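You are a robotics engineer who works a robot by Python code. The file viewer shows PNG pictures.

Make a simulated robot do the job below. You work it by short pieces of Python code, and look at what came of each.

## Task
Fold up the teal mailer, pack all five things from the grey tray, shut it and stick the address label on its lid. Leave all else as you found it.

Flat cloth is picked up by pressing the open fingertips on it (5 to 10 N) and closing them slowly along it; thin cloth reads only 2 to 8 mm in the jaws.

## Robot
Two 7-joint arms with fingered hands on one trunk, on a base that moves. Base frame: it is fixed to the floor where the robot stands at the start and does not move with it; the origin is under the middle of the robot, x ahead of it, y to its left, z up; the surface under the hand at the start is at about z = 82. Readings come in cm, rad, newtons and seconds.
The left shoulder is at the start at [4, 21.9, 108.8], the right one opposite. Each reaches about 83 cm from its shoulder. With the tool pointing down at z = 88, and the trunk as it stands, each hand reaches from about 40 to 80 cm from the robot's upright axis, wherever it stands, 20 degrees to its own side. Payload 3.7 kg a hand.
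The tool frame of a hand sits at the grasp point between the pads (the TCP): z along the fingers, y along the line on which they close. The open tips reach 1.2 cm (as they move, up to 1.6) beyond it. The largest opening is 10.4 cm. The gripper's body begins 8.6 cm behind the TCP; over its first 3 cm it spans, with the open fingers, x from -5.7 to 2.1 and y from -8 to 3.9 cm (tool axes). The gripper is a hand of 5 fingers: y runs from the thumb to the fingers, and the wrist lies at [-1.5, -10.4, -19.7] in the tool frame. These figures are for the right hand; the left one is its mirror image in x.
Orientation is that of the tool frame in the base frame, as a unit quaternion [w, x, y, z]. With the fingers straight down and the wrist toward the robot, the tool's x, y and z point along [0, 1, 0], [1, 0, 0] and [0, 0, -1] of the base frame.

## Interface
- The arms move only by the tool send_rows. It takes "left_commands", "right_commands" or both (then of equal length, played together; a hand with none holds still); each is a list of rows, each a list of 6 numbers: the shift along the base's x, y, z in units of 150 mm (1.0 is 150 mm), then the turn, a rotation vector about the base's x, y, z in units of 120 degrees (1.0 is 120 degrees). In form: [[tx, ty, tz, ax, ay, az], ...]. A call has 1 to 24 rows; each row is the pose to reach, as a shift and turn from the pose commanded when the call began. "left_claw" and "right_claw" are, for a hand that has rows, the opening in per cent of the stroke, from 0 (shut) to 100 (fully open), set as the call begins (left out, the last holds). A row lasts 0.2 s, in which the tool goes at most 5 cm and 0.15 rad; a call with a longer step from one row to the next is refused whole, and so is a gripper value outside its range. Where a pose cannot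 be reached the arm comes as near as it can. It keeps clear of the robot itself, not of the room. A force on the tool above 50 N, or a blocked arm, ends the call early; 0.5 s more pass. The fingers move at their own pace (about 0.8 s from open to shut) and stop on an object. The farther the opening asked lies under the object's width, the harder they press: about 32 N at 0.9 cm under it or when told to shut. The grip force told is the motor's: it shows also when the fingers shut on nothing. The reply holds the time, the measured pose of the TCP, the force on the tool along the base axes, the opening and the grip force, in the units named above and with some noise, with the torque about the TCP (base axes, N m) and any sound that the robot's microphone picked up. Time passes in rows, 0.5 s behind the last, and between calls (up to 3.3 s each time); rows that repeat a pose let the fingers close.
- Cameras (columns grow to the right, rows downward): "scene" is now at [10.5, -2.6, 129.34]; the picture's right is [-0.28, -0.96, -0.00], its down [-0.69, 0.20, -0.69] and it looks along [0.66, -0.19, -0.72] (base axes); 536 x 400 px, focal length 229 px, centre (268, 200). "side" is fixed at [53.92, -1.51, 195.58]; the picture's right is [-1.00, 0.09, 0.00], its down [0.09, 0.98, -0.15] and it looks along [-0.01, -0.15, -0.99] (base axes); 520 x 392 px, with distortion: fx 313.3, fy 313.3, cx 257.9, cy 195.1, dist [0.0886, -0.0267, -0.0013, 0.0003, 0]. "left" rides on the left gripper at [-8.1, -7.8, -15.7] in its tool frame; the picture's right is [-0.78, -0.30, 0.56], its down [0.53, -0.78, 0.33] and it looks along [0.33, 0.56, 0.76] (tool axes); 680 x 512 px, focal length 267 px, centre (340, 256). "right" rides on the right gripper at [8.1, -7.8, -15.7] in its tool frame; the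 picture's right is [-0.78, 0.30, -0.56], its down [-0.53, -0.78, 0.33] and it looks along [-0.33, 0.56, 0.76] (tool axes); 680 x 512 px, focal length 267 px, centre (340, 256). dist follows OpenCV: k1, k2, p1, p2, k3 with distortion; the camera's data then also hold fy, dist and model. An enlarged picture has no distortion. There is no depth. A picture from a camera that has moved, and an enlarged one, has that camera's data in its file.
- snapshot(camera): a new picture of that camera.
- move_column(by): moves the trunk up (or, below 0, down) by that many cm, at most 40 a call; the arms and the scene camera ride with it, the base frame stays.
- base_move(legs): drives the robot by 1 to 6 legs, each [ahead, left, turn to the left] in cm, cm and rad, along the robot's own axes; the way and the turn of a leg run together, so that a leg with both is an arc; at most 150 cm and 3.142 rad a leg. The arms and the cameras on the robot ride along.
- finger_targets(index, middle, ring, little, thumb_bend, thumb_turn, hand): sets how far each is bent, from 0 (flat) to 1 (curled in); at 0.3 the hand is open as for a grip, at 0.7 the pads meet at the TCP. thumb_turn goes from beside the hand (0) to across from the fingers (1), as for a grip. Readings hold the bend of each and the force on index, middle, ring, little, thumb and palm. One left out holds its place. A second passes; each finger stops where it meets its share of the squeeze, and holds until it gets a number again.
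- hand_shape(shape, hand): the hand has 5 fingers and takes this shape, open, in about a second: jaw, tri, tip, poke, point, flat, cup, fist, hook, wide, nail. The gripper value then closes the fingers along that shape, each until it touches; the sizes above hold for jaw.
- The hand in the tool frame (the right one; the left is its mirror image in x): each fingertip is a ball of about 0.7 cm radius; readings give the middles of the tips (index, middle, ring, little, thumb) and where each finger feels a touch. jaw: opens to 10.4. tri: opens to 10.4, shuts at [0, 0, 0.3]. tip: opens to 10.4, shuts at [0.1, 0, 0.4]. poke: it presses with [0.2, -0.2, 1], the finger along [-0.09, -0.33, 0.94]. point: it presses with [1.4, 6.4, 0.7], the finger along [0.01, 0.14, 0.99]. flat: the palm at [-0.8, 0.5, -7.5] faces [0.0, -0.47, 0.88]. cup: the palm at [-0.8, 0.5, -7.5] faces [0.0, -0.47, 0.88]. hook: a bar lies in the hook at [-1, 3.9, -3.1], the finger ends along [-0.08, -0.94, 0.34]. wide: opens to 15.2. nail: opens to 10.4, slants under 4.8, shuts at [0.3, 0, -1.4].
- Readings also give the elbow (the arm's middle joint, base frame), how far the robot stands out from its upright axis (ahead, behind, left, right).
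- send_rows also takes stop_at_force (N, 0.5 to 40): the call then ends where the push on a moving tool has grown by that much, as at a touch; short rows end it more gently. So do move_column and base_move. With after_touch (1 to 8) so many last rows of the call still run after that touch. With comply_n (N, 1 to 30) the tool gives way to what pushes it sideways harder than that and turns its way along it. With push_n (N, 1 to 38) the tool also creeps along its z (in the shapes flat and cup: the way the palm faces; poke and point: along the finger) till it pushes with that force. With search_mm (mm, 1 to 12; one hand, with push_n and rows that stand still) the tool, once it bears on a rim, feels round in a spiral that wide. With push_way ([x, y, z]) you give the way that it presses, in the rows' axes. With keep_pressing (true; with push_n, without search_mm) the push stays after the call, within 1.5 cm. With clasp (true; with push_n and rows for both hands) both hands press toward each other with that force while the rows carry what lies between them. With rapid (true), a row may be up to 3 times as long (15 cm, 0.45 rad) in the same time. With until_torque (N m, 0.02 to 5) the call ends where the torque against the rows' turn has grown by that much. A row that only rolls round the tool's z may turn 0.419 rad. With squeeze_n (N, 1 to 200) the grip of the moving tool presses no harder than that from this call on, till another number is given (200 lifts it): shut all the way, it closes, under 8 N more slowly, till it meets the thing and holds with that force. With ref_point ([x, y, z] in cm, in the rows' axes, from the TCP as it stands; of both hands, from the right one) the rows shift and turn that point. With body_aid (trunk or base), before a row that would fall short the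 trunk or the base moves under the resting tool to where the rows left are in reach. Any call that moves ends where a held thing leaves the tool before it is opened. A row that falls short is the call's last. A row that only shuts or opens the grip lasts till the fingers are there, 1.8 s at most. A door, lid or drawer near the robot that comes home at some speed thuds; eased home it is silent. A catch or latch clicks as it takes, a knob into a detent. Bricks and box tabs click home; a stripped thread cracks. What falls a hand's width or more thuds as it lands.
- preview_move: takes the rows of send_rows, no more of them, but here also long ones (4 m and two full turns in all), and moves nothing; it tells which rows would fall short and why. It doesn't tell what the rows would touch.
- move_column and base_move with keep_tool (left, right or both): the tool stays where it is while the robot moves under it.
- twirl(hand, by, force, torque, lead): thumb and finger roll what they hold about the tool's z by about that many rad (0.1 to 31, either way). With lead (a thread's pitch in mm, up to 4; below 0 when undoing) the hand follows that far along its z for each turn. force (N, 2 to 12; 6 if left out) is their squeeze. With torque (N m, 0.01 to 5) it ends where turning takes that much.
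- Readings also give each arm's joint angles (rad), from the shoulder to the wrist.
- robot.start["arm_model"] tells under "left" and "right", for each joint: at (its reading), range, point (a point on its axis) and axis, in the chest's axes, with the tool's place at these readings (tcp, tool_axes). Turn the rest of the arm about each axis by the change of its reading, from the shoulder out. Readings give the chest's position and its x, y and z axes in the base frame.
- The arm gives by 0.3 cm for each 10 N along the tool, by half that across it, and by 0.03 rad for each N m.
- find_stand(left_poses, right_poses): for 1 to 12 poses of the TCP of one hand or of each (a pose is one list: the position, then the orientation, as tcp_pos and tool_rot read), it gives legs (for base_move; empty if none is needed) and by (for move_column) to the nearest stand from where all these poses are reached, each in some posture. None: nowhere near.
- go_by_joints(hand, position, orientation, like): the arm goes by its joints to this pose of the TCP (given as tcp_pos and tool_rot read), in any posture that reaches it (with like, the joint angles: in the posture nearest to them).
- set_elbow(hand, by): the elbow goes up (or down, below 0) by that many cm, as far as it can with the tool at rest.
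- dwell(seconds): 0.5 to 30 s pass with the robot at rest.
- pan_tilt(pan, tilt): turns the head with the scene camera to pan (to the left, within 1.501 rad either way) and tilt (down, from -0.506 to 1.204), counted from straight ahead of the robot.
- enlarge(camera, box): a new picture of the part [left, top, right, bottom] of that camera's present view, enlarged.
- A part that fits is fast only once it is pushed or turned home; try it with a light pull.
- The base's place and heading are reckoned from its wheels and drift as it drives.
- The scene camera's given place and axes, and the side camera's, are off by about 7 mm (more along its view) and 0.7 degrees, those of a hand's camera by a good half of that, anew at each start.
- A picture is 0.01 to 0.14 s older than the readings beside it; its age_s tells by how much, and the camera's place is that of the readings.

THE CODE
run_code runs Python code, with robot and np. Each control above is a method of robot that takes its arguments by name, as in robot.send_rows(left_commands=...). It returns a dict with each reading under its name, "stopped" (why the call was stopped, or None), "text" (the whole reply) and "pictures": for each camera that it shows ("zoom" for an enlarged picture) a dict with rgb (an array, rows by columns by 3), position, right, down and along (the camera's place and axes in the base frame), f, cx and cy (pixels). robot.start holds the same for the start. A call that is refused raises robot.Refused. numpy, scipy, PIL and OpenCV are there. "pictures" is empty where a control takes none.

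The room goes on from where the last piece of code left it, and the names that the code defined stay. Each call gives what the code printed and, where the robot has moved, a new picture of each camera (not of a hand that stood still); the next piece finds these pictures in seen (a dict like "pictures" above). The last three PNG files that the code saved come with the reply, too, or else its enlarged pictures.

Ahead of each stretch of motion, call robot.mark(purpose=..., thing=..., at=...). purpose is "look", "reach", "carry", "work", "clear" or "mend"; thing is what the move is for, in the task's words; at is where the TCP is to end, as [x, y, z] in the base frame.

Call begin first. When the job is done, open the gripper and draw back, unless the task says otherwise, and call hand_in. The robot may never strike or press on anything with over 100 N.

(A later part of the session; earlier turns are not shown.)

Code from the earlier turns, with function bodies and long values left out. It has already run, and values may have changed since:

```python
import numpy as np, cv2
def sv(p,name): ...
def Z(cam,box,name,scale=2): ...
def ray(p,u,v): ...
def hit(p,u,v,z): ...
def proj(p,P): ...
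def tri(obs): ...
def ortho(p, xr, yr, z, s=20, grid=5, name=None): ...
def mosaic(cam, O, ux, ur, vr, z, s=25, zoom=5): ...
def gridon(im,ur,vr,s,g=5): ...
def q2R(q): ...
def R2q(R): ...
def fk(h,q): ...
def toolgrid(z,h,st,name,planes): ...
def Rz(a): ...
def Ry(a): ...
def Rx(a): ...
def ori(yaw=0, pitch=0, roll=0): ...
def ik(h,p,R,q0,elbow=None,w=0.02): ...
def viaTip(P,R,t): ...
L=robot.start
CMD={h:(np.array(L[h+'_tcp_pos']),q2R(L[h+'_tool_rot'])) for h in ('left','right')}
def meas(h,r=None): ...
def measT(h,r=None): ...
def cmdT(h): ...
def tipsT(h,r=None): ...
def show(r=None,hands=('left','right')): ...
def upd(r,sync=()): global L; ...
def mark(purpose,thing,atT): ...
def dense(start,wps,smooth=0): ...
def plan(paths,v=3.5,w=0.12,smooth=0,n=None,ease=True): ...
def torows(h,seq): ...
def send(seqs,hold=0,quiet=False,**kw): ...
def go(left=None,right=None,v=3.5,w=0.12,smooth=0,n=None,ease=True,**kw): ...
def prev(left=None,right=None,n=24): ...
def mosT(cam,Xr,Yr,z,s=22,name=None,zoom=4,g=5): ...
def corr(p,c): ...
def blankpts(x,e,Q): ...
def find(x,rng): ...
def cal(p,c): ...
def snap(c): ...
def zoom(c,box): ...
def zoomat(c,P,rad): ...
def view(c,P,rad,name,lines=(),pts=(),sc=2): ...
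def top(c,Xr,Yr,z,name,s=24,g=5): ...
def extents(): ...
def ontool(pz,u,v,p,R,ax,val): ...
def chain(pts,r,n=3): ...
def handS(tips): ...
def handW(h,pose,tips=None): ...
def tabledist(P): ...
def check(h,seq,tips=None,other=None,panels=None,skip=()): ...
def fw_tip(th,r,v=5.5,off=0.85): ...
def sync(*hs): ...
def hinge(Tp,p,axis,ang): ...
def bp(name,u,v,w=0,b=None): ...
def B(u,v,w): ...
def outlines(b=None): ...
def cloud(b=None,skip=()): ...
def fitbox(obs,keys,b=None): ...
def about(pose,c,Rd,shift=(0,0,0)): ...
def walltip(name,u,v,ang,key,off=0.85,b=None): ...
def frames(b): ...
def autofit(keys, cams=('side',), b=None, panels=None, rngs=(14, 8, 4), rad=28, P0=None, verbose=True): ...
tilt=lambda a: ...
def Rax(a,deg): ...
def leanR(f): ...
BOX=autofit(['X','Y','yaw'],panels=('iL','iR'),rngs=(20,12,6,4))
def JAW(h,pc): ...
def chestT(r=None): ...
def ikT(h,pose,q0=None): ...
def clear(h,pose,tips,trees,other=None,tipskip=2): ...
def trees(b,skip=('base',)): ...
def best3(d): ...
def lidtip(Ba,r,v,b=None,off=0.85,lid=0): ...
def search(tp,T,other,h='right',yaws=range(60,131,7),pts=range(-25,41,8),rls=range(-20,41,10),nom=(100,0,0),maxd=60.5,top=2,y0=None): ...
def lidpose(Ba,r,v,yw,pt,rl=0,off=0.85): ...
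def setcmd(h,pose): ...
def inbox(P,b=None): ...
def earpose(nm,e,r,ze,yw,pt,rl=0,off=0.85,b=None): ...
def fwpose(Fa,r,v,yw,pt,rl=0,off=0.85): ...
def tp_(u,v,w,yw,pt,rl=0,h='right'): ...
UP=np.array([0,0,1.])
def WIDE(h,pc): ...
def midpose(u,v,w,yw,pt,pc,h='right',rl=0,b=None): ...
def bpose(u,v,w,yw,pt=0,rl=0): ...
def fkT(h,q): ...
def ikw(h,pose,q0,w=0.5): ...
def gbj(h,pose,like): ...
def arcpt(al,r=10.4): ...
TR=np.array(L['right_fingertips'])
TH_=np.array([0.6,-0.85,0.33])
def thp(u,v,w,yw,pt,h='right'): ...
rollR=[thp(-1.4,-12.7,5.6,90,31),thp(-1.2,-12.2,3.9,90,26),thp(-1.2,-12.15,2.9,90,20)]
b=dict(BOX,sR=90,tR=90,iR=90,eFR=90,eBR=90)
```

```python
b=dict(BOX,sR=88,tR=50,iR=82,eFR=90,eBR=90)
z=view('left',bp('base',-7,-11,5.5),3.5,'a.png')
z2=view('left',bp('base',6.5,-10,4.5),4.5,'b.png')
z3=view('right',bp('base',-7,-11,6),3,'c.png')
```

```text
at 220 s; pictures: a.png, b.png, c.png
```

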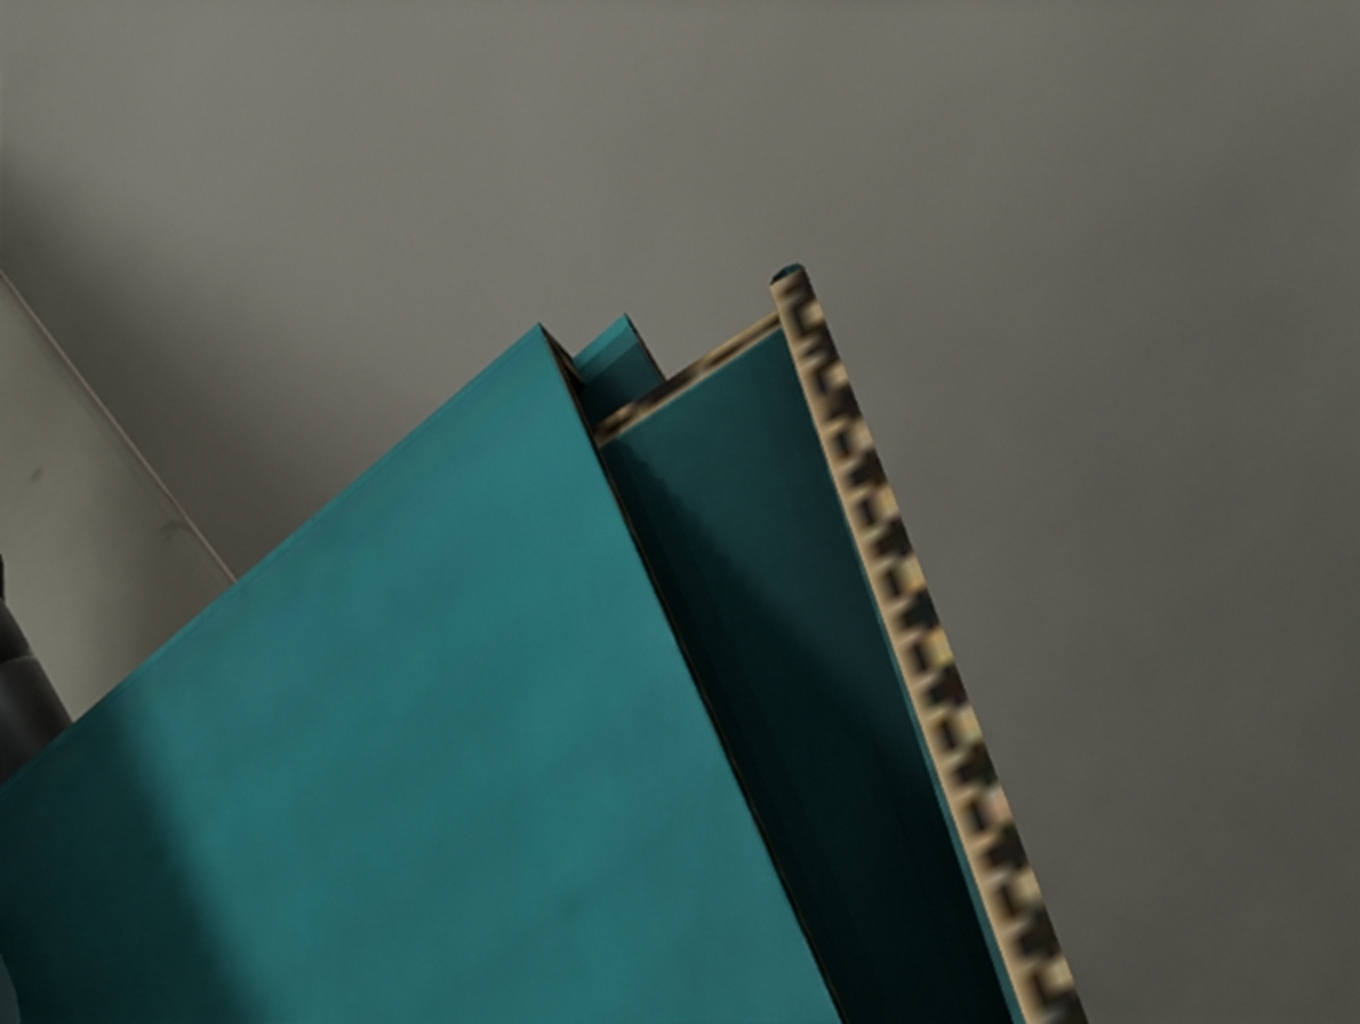

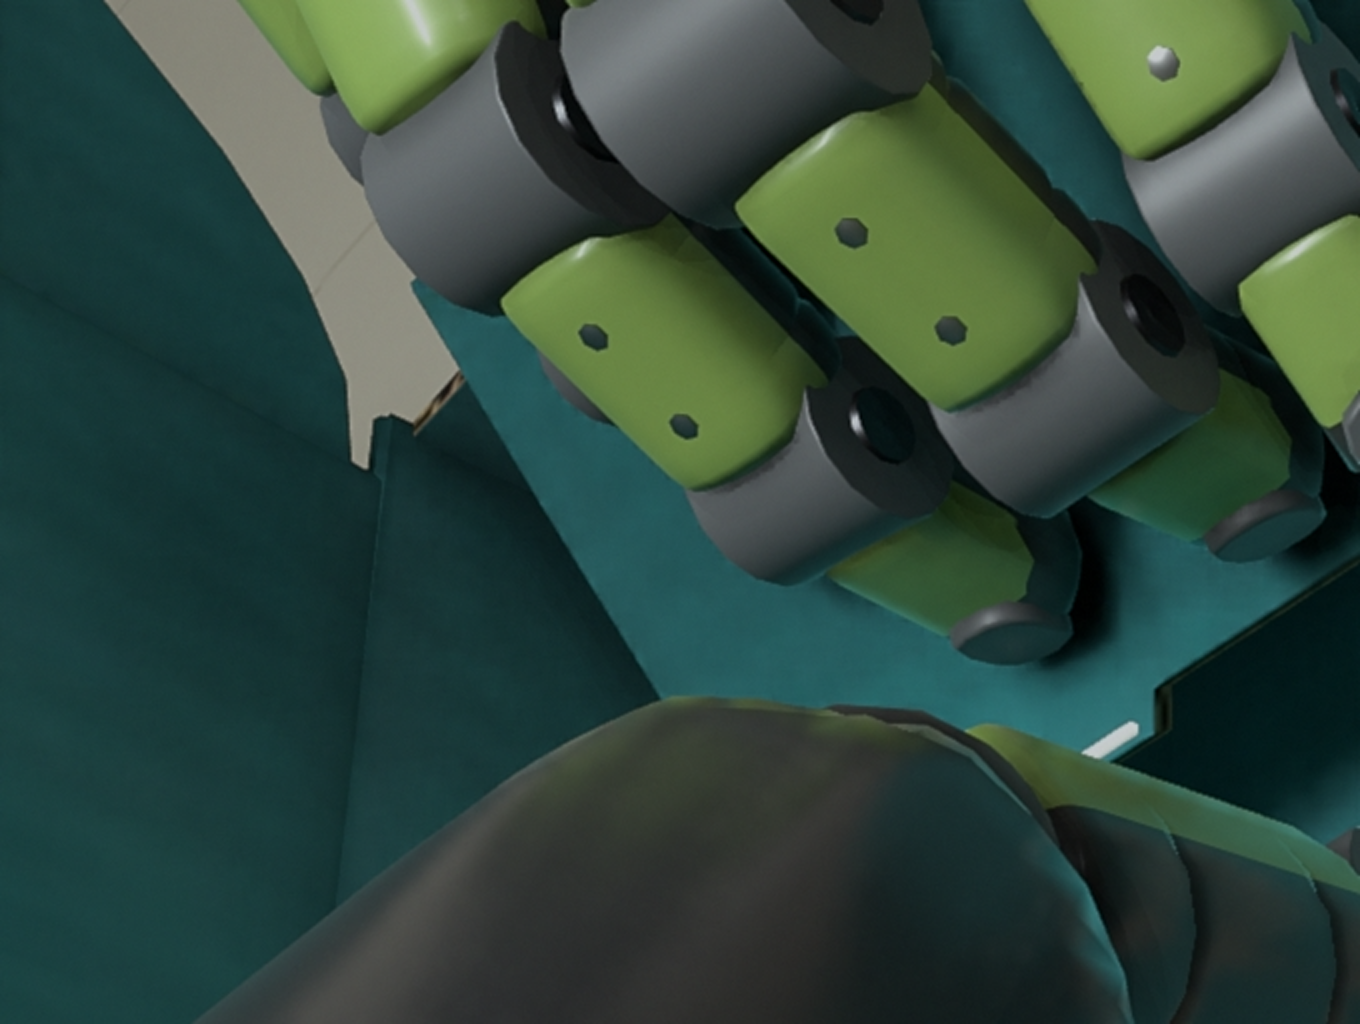

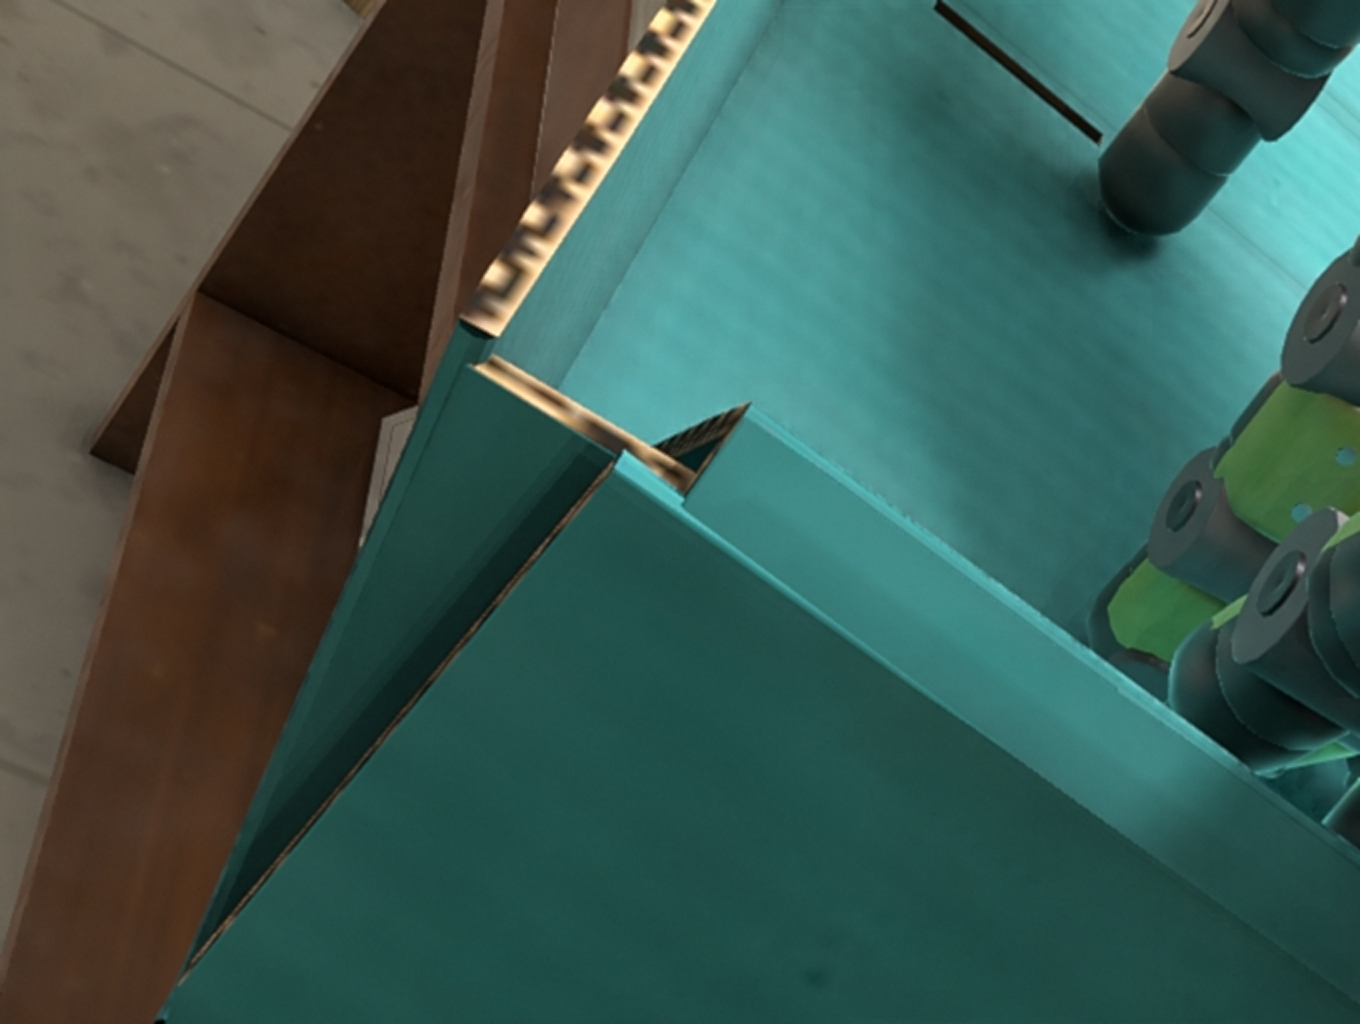

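```python
b=fitbox([(z,775,283,'F',-13.41,-11.05),(z3,480,328,'F',-13.41,-11.05),(z3,165,1018,'base',-7.25,-11.28),(z3,620,455,'sR',-7.25,-17.72),(z,625,315,'sR',-7.25,-17.72),(z,540,323,'tR',-6.85,-18.36),(z3,750,403,'tR',-6.85,-18.36),(z2,385,418,'B',13.46,-11.05)],['F','B','sR','tR','X','Y'],b)
bb=dict(b,F=79)
JL=JAW('left',85); OR=handW('right',measT('right'))
Lp=[bpose(-0.9,4.3,5.5,-72,-5),bpose(-4.6,2.8,6.4,-38,-24),bpose(-5.5,2.5,5.0,-32,-27),bpose(-5.5,2.5,3.0,-32,-27)]
sv_=dict(CMD); s=plan({'left':Lp},v=2.2,w=0.11,smooth=0.75); q=None; Tq=trees(b,())
for p in s['left']:
    q,e,pts,mg=ikT('left',p,q); print(best3(clear('left',p,JL,Tq,OR,tipskip=0)),'%.2f %.2f'%(e,mg))
print([inbox(p[0]+p[1]@t).round(1) for t in JL])
```

```text
{'F': 80.43, 'B': 78.4, 'sR': 87.86, 'tR': 37.02, 'X': 37.92, 'Y': -44.33} res [0.15 0.15 0.06 0.11 0.11 0.11 0.11 0.14]
base 1.0, table 1.1, sL 2.1 0.00 0.49
B 2.7, lid 2.8, base 3.0 0.00 0.49
lid 2.9, B 2.9, base 3.7 0.00 0.48
lid 3.1, B 3.2, F 3.2 0.00 0.47
F 2.4, B 3.5, lid 3.5 0.00 0.45
F 1.7, base 3.4, table 3.4 0.00 0.42
F 1.2, base 3.3, table 3.3 0.00 0.39
F 1.2, base 3.2, table 3.2 0.00 0.36
F 0.9, base 2.4, table 2.5 0.00 0.33
F 0.2, base 0.5, table 0.6 0.00 0.31
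base -0.5, table -0.4, F -0.0 0.00 0.31
[array([-2.1, -0.4,  0.3]), array([-1.2,  1.1,  0.2]), array([-0.1,  2.4,  0.5]), array([1.2, 3.3, 2.2]), array([-9.5,  5. ,  5.1])]
at 220 s; pictures: none, as the robot has not moved
```

```python
BOX.update(X=37.98,Y=-44.35,F=80,sR=88,tR=37,iR=93,eFR=93,eBR=93)
b=autofit(['B'],cams=('side',),b=dict(BOX,B=81),rngs=(12,8,4),panels=('dL','dR','tuck'),rad=28,P0=B(3,0,5))
z=view('side',bp('base',3,-3,5),24,'a.png',lines=outlines(b))
z2=view('scene',bp('base',3,0,8),26,'b.png',lines=outlines(b))
```

```text
{'B': 82.3} [41] med res 0.49
at 220 s; pictures: a.png, b.png
```

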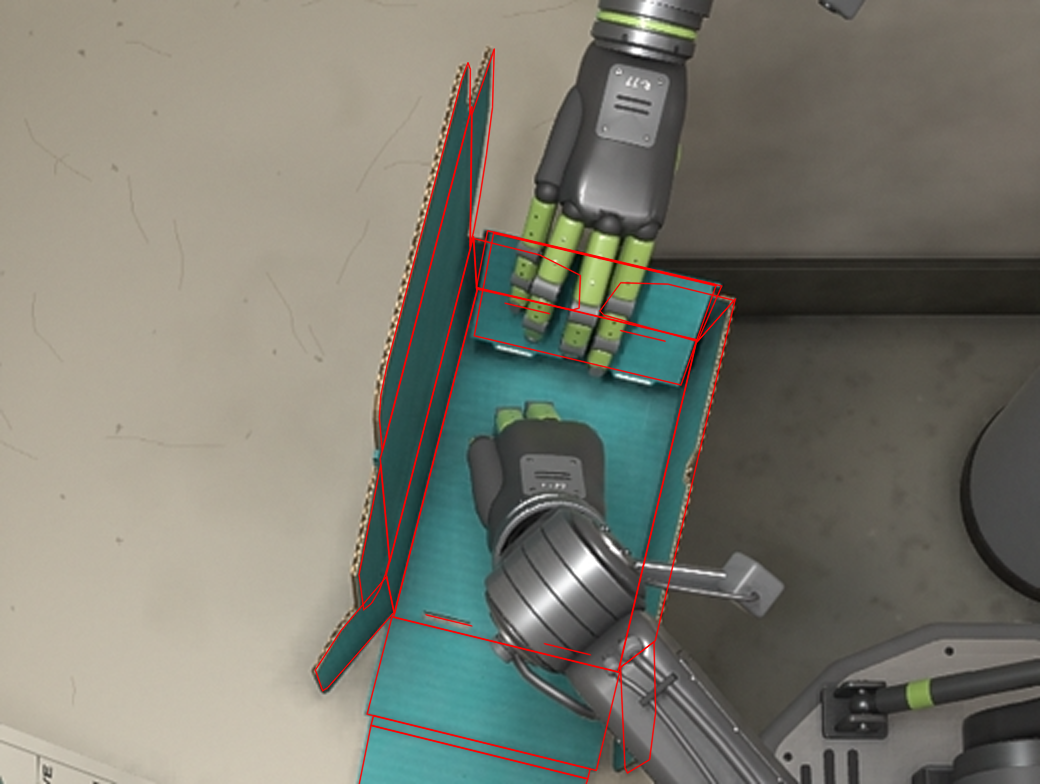

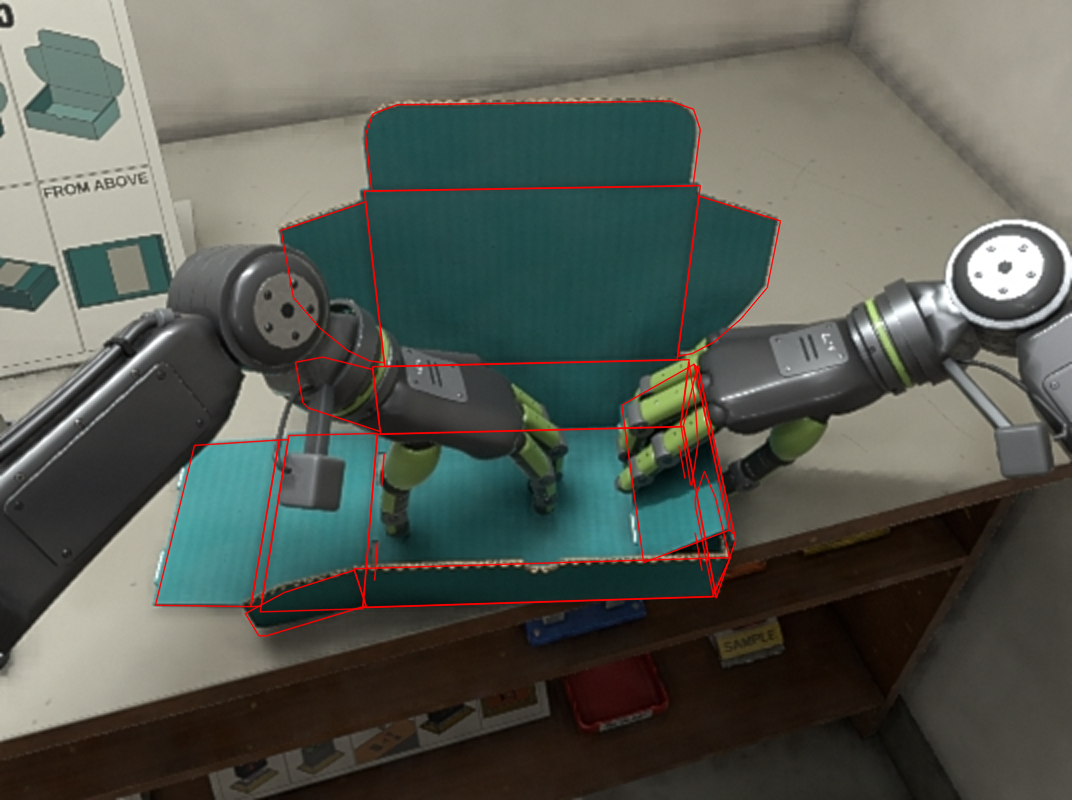

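```python
BOX.update(B=82)
Lp=[bpose(-0.9,4.3,5.5,-72,-5),bpose(-4.6,2.8,6.6,-38,-24),bpose(-5.5,2.5,5.2,-32,-27)]
setcmd('left',(measT('left')[0]-0.9*UP,measT('left')[1]))
mark('mend','teal mailer: set the front wall upright so its ear drops',bpose(-5.5,2.5,3.0,-32,-27)[0])
go(left=Lp,v=2.4,w=0.12,smooth=0.75,left_claw=88,quiet=True); print(L['stopped']); show(); 
assert not L['stopped']
sync('left')
go(left=[bpose(-5.5,2.5,3.0,-32,-27)],v=1.0,hold=1)
print([inbox(t).round(1) for t in tipsT('left')],L['left_bend'])
```

```text
None
t 222.7 stopped: None | chest [-11.  -29.4 118.2]
  left T [ 33.29 -40.26  86.63] dcmd [ 0.04  0.33 -0.7 ] drot 0.021 F [ 0.  -1.4  0.4] w 9.23 ff [0.0, 0.0, 0.0, 0.1, 0.0, 0.1] elb [ 23. -12. 108.] q [ 1.23 -0.07 -1.39  1.2   1.12 -1.47  0.44]
  right T [ 35.11 -55.25  85.12] dcmd [0.4  0.16 0.52] drot 0.024 F [ 0.2  3.1 10.5] w 4.82 ff [0.0, 0.0, 5.6, 7.5, 5.2, 0.0] elb [  3. -72.  97.] q [ 0.38  0.72 -0.19  1.48  1.67 -1.41 -1.26]
  > right_touch: [-, -, [-3.63, 2.84, 0.47], [-4.79, 2.0, -0.65], [0.25, -0.46, 0.33]]
  > left joints allow a turn about the tool's z of: [1.047, -1.047]
t 223.8 stopped: None | chest [-11.  -29.4 118.1]
  left T [ 33.25 -40.79  85.67] dcmd [ 0.   -0.2   0.54] drot 0.018 F [ 1.1  2.4 13.6] w 9.14 ff [8.8, 3.6, 0.0, 0.1, 0.1, 0.1] elb [ 23. -12. 109.] q [ 1.26 -0.07 -1.46  1.21  1.15 -1.4   0.47]
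  right T [ 35.11 -55.27  85.1 ] dcmd [0.41 0.13 0.5 ] drot 0.025 F [ 0.3  2.4 10. ] w 4.76 ff [0.0, 0.1, 5.5, 7.0, 5.0, 0.1] elb [  3. -72.  97.] q [ 0.38  0.72 -0.19  1.48  1.67 -1.42 -1.25]
  > left_touch: [[-1.04, 5.49, 1.05], [0.8, 5.24, 1.18], -, -, -]
  > right_touch: [-, -, [-3.68, 2.74, 0.4], [-4.72, 1.86, -0.76], [0.2, -0.46, 0.3]]
  > left joints allow a turn about the tool's z of: [1.047, -1.047]
[array([-2.2, -0.5,  0.9]), array([-1.1,  0.9,  0.9]), array([0. , 2. , 1.1]), array([1.3, 3.2, 2.7]), array([-9.7,  4.9,  5.5])] [0.37, 0.36, 0.35, 0.36, 0.34, 0.98]
at 224 s; pictures: scene, left, side
```

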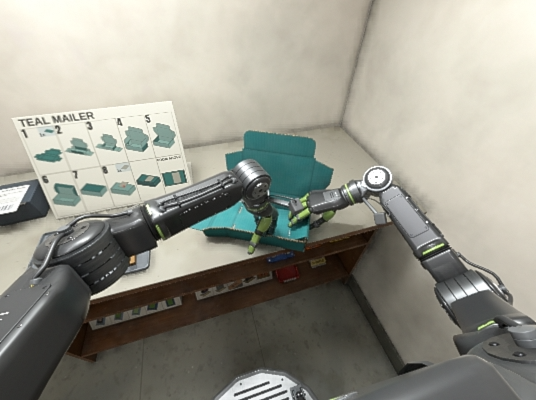

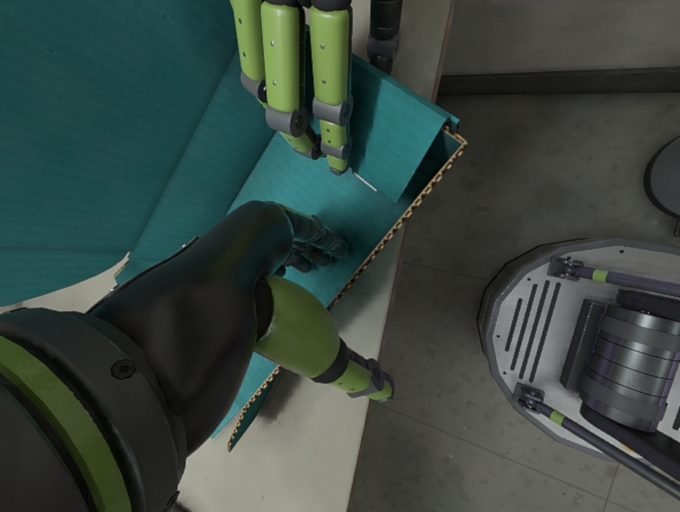

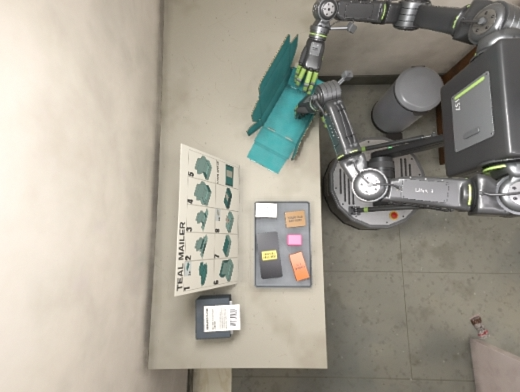

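```python
b=autofit(['X','Y','yaw','B'],cams=('side',),b=dict(BOX,X=40.5,Y=-45.2,yaw=-27),rngs=(16,10,6,4),panels=('iL','dL','dR','tuck','eBL','eFL'),rad=28,P0=B(3,0,3))
z=view('side',bp('base',3,0,3,b),26,'a.png',lines=outlines(b))
z2=view('left',bp('base',-3,-8,3,b),10,'b.png',lines=outlines(b))
print([inbox(t,b).round(1) for t in tipsT('left')]);print([inbox(t,b).round(1) for t in tipsT('right')])
```

```text
{'X': 40.79, 'Y': -45.45, 'yaw': -28.73, 'B': 82.39} [106] med res 0.31
[array([-5. , -1.4,  0.9]), array([-4.3,  0.2,  0.9]), array([-3.5,  1.5,  1.1]), array([-2.6,  3. ,  2.7]), array([-13.6,   1.9,   5.5])]
[array([-2.2, -6.6,  4.1]), array([-0.3, -6.9,  4. ]), array([ 2.7, -7.5,  3.8]), array([ 4. , -8.3,  4.5]), array([ -0.3, -12.2,   2.4])]
at 224 s; pictures: a.png, b.png
```

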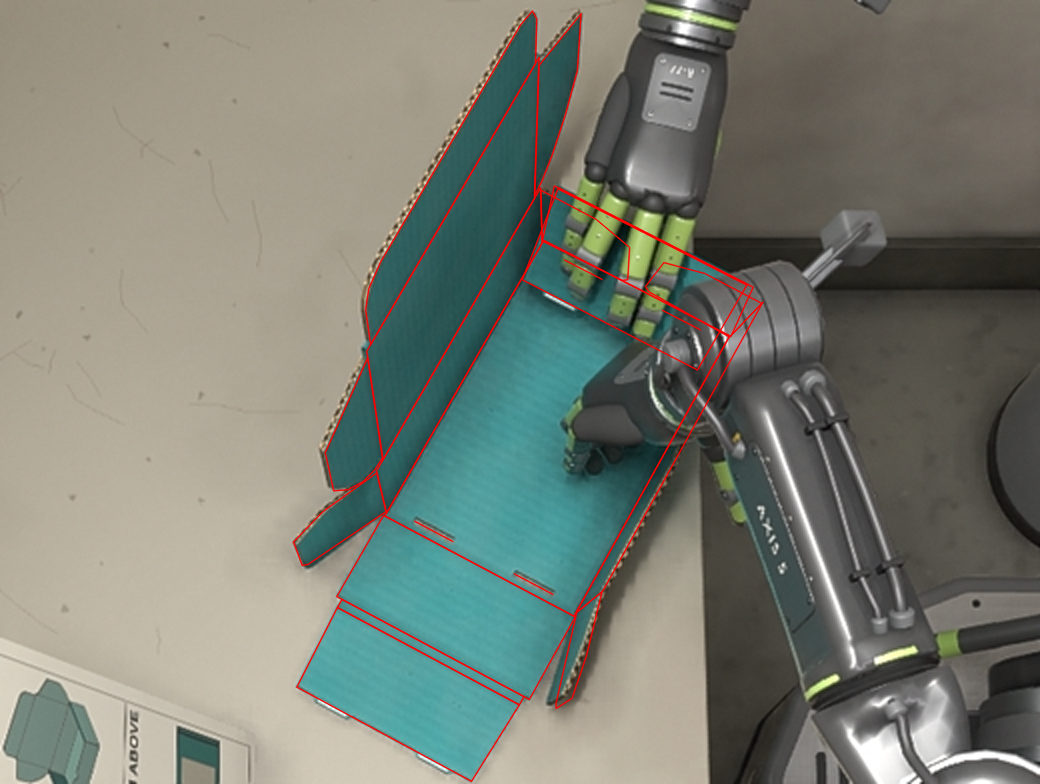

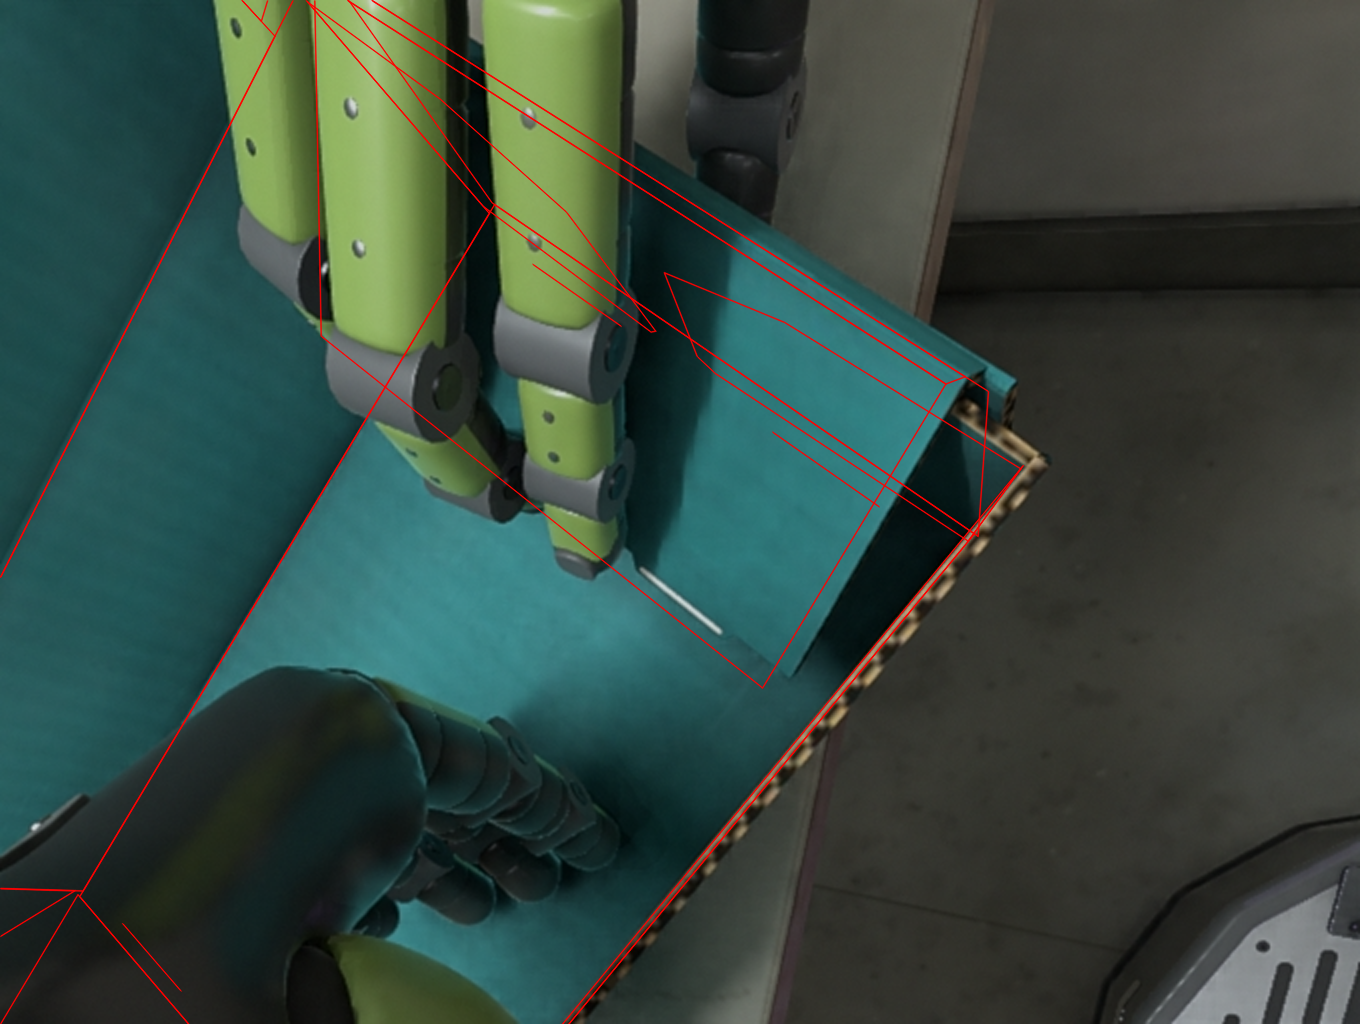

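```python
BOX.update(b)
upd(robot.finger_targets(thumb_bend=0.64,hand='left')); show()
print([inbox(t).round(1) for t in tipsT('left')],L['left_bend'])
z2=view('left',bp('base',-3,-8,3),10,'b.png',lines=outlines())
z3=view('right',bp('base',-6,-11,5),5,'c.png',lines=outlines())
```

```text
t 224.8 stopped: None | chest [-11.  -29.4 118.1]
  left T [ 33.25 -40.77  85.67] dcmd [ 0.   -0.18  0.54] drot 0.020 F [-0.5  1.4 12.7] w 5.16 ff [7.8, 4.9, 0.1, 0.0, 0.0, 0.0] elb [ 23. -12. 109.] q [ 1.26 -0.07 -1.46  1.21  1.15 -1.4   0.47]
  right T [ 35.11 -55.27  85.1 ] dcmd [0.41 0.13 0.5 ] drot 0.025 F [ 1.6  2.1 10.2] w 4.76 ff [0.1, 0.0, 5.4, 7.0, 4.8, 0.1] elb [  3. -72.  97.] q [ 0.38  0.72 -0.19  1.48  1.67 -1.42 -1.25]
  > left_touch: [[-1.01, 5.57, 1.1], [0.84, 5.3, 1.2], -, -, -]
  > right_touch: [-, -, [-3.65, 2.71, 0.44], [-4.74, 1.9, -0.74], [0.25, -0.51, 0.28]]
[array([-4.9, -1.3,  0.9]), array([-4.3,  0.2,  0.9]), array([-3.5,  1.5,  1.1]), array([-2.6,  3. ,  2.7]), array([-10.6,   0.5,   4. ])] [0.37, 0.36, 0.35, 0.36, 0.46, 0.98]
at 225 s; pictures: scene, left, side, b.png, c.png
```

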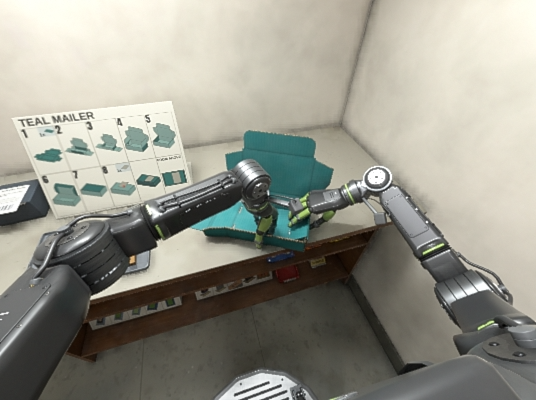

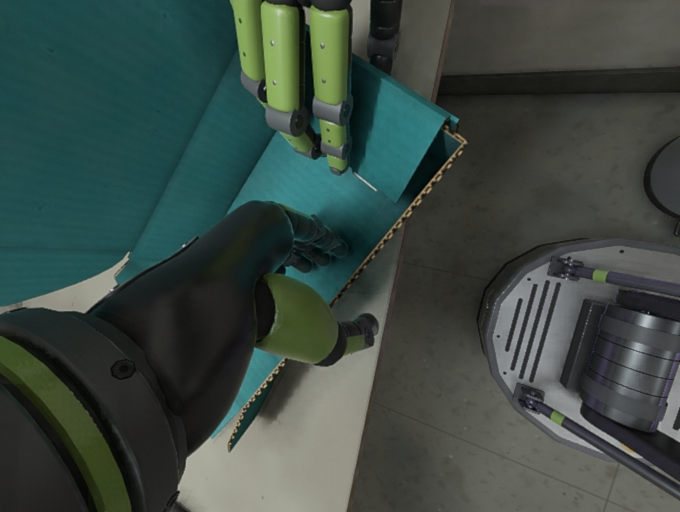

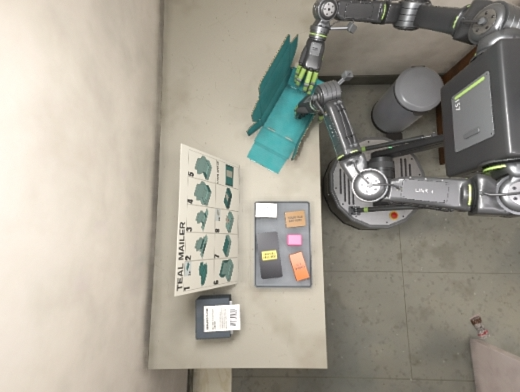

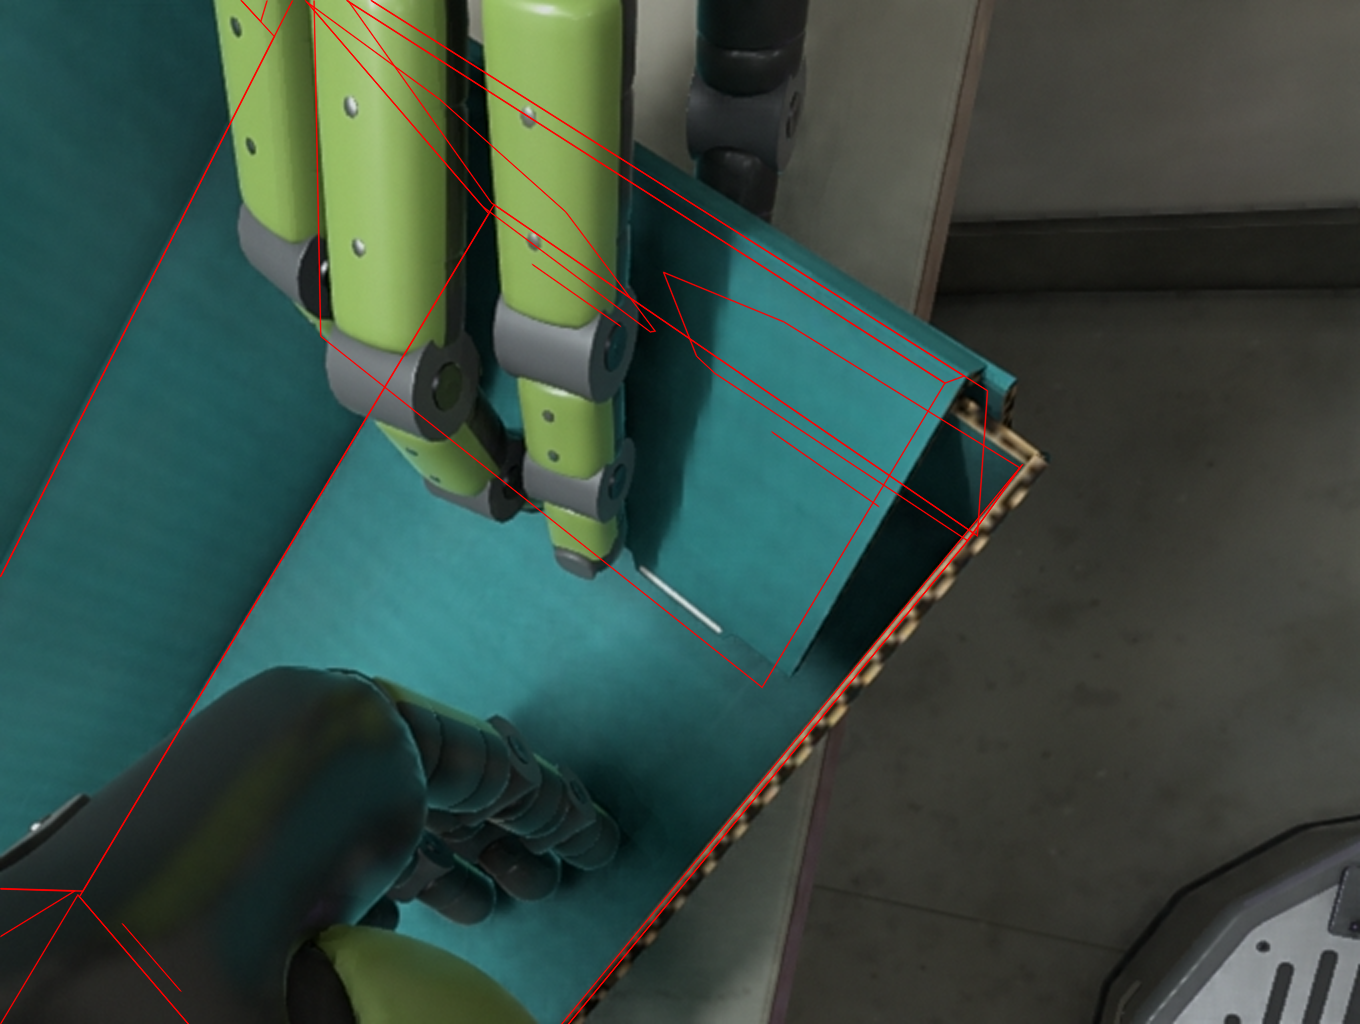

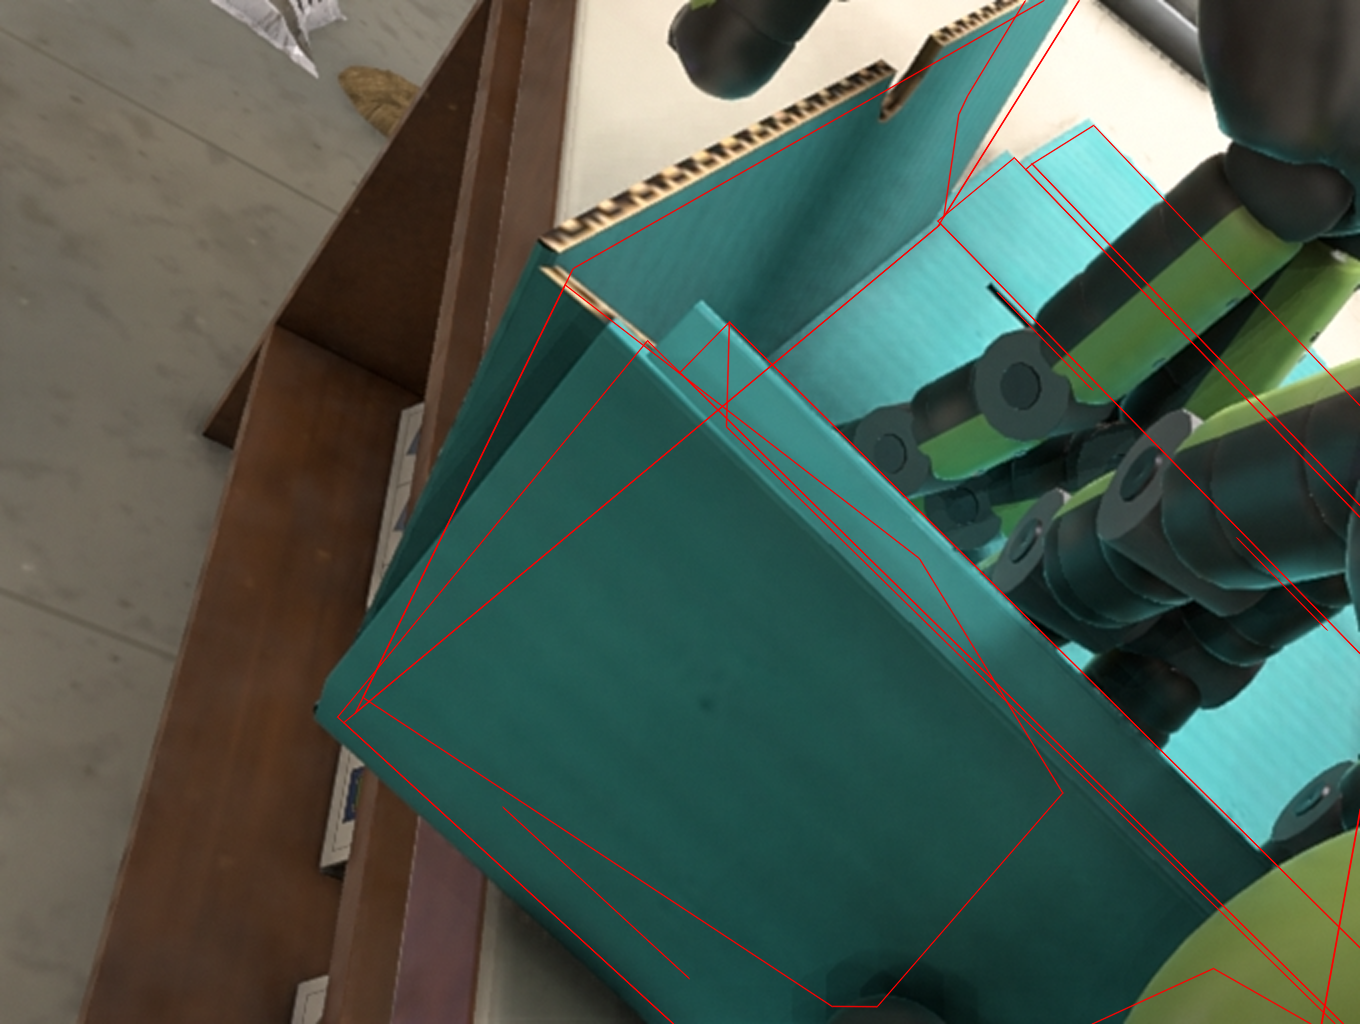

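```python
upd(robot.finger_targets(thumb_bend=0.9,hand='left')); show()
print([inbox(t).round(1) for t in tipsT('left')],L['left_bend'])
z2=view('left',bp('base',-3,-8,3),10,'b.png',lines=outlines())
z3=view('right',bp('base',-6,-11,5),5,'c.png',lines=outlines())
```

```text
t 226.1 stopped: None | chest [-11.2 -29.3 118.1]
  left T [ 33.24 -40.35  85.71] dcmd [-0.01  0.24  0.58] drot 0.041 F [-4.9 13.9 15.9] w 2.98 ff [16.4, 4.4, 0.1, 0.0, 16.7, 0.0] elb [ 23. -11. 108.] q [ 1.25 -0.04 -1.46  1.24  1.13 -1.39  0.48]
  right T [ 34.95 -55.65  85.11] dcmd [ 0.24 -0.25  0.51] drot 0.020 F [ 2.4 -5.5  8.4] w 4.91 ff [0.0, 0.0, 4.2, 4.1, 8.3, 0.0] elb [  4. -72.  97.] q [ 0.39  0.73 -0.19  1.48  1.66 -1.42 -1.25]
  > left_touch: [[-0.93, 6.73, 0.59], [0.7, 5.57, 1.06], -, -, [-1.17, 2.18, -1.44]]
  > right_touch: [-, -, [-3.76, 2.39, 0.25], [-4.86, 1.47, -0.73], [0.09, -0.65, 0.3]]
[array([-4.1, -1.2,  0.8]), array([-4.1,  0.5,  1. ]), array([-3.6,  1.9,  1.3]), array([-2.6,  3.4,  2.8]), array([-7.4, -1. ,  3.9])] [0.3, 0.34, 0.35, 0.36, 0.89, 0.83]
at 226 s; pictures: scene, left, side, b.png, c.png
```

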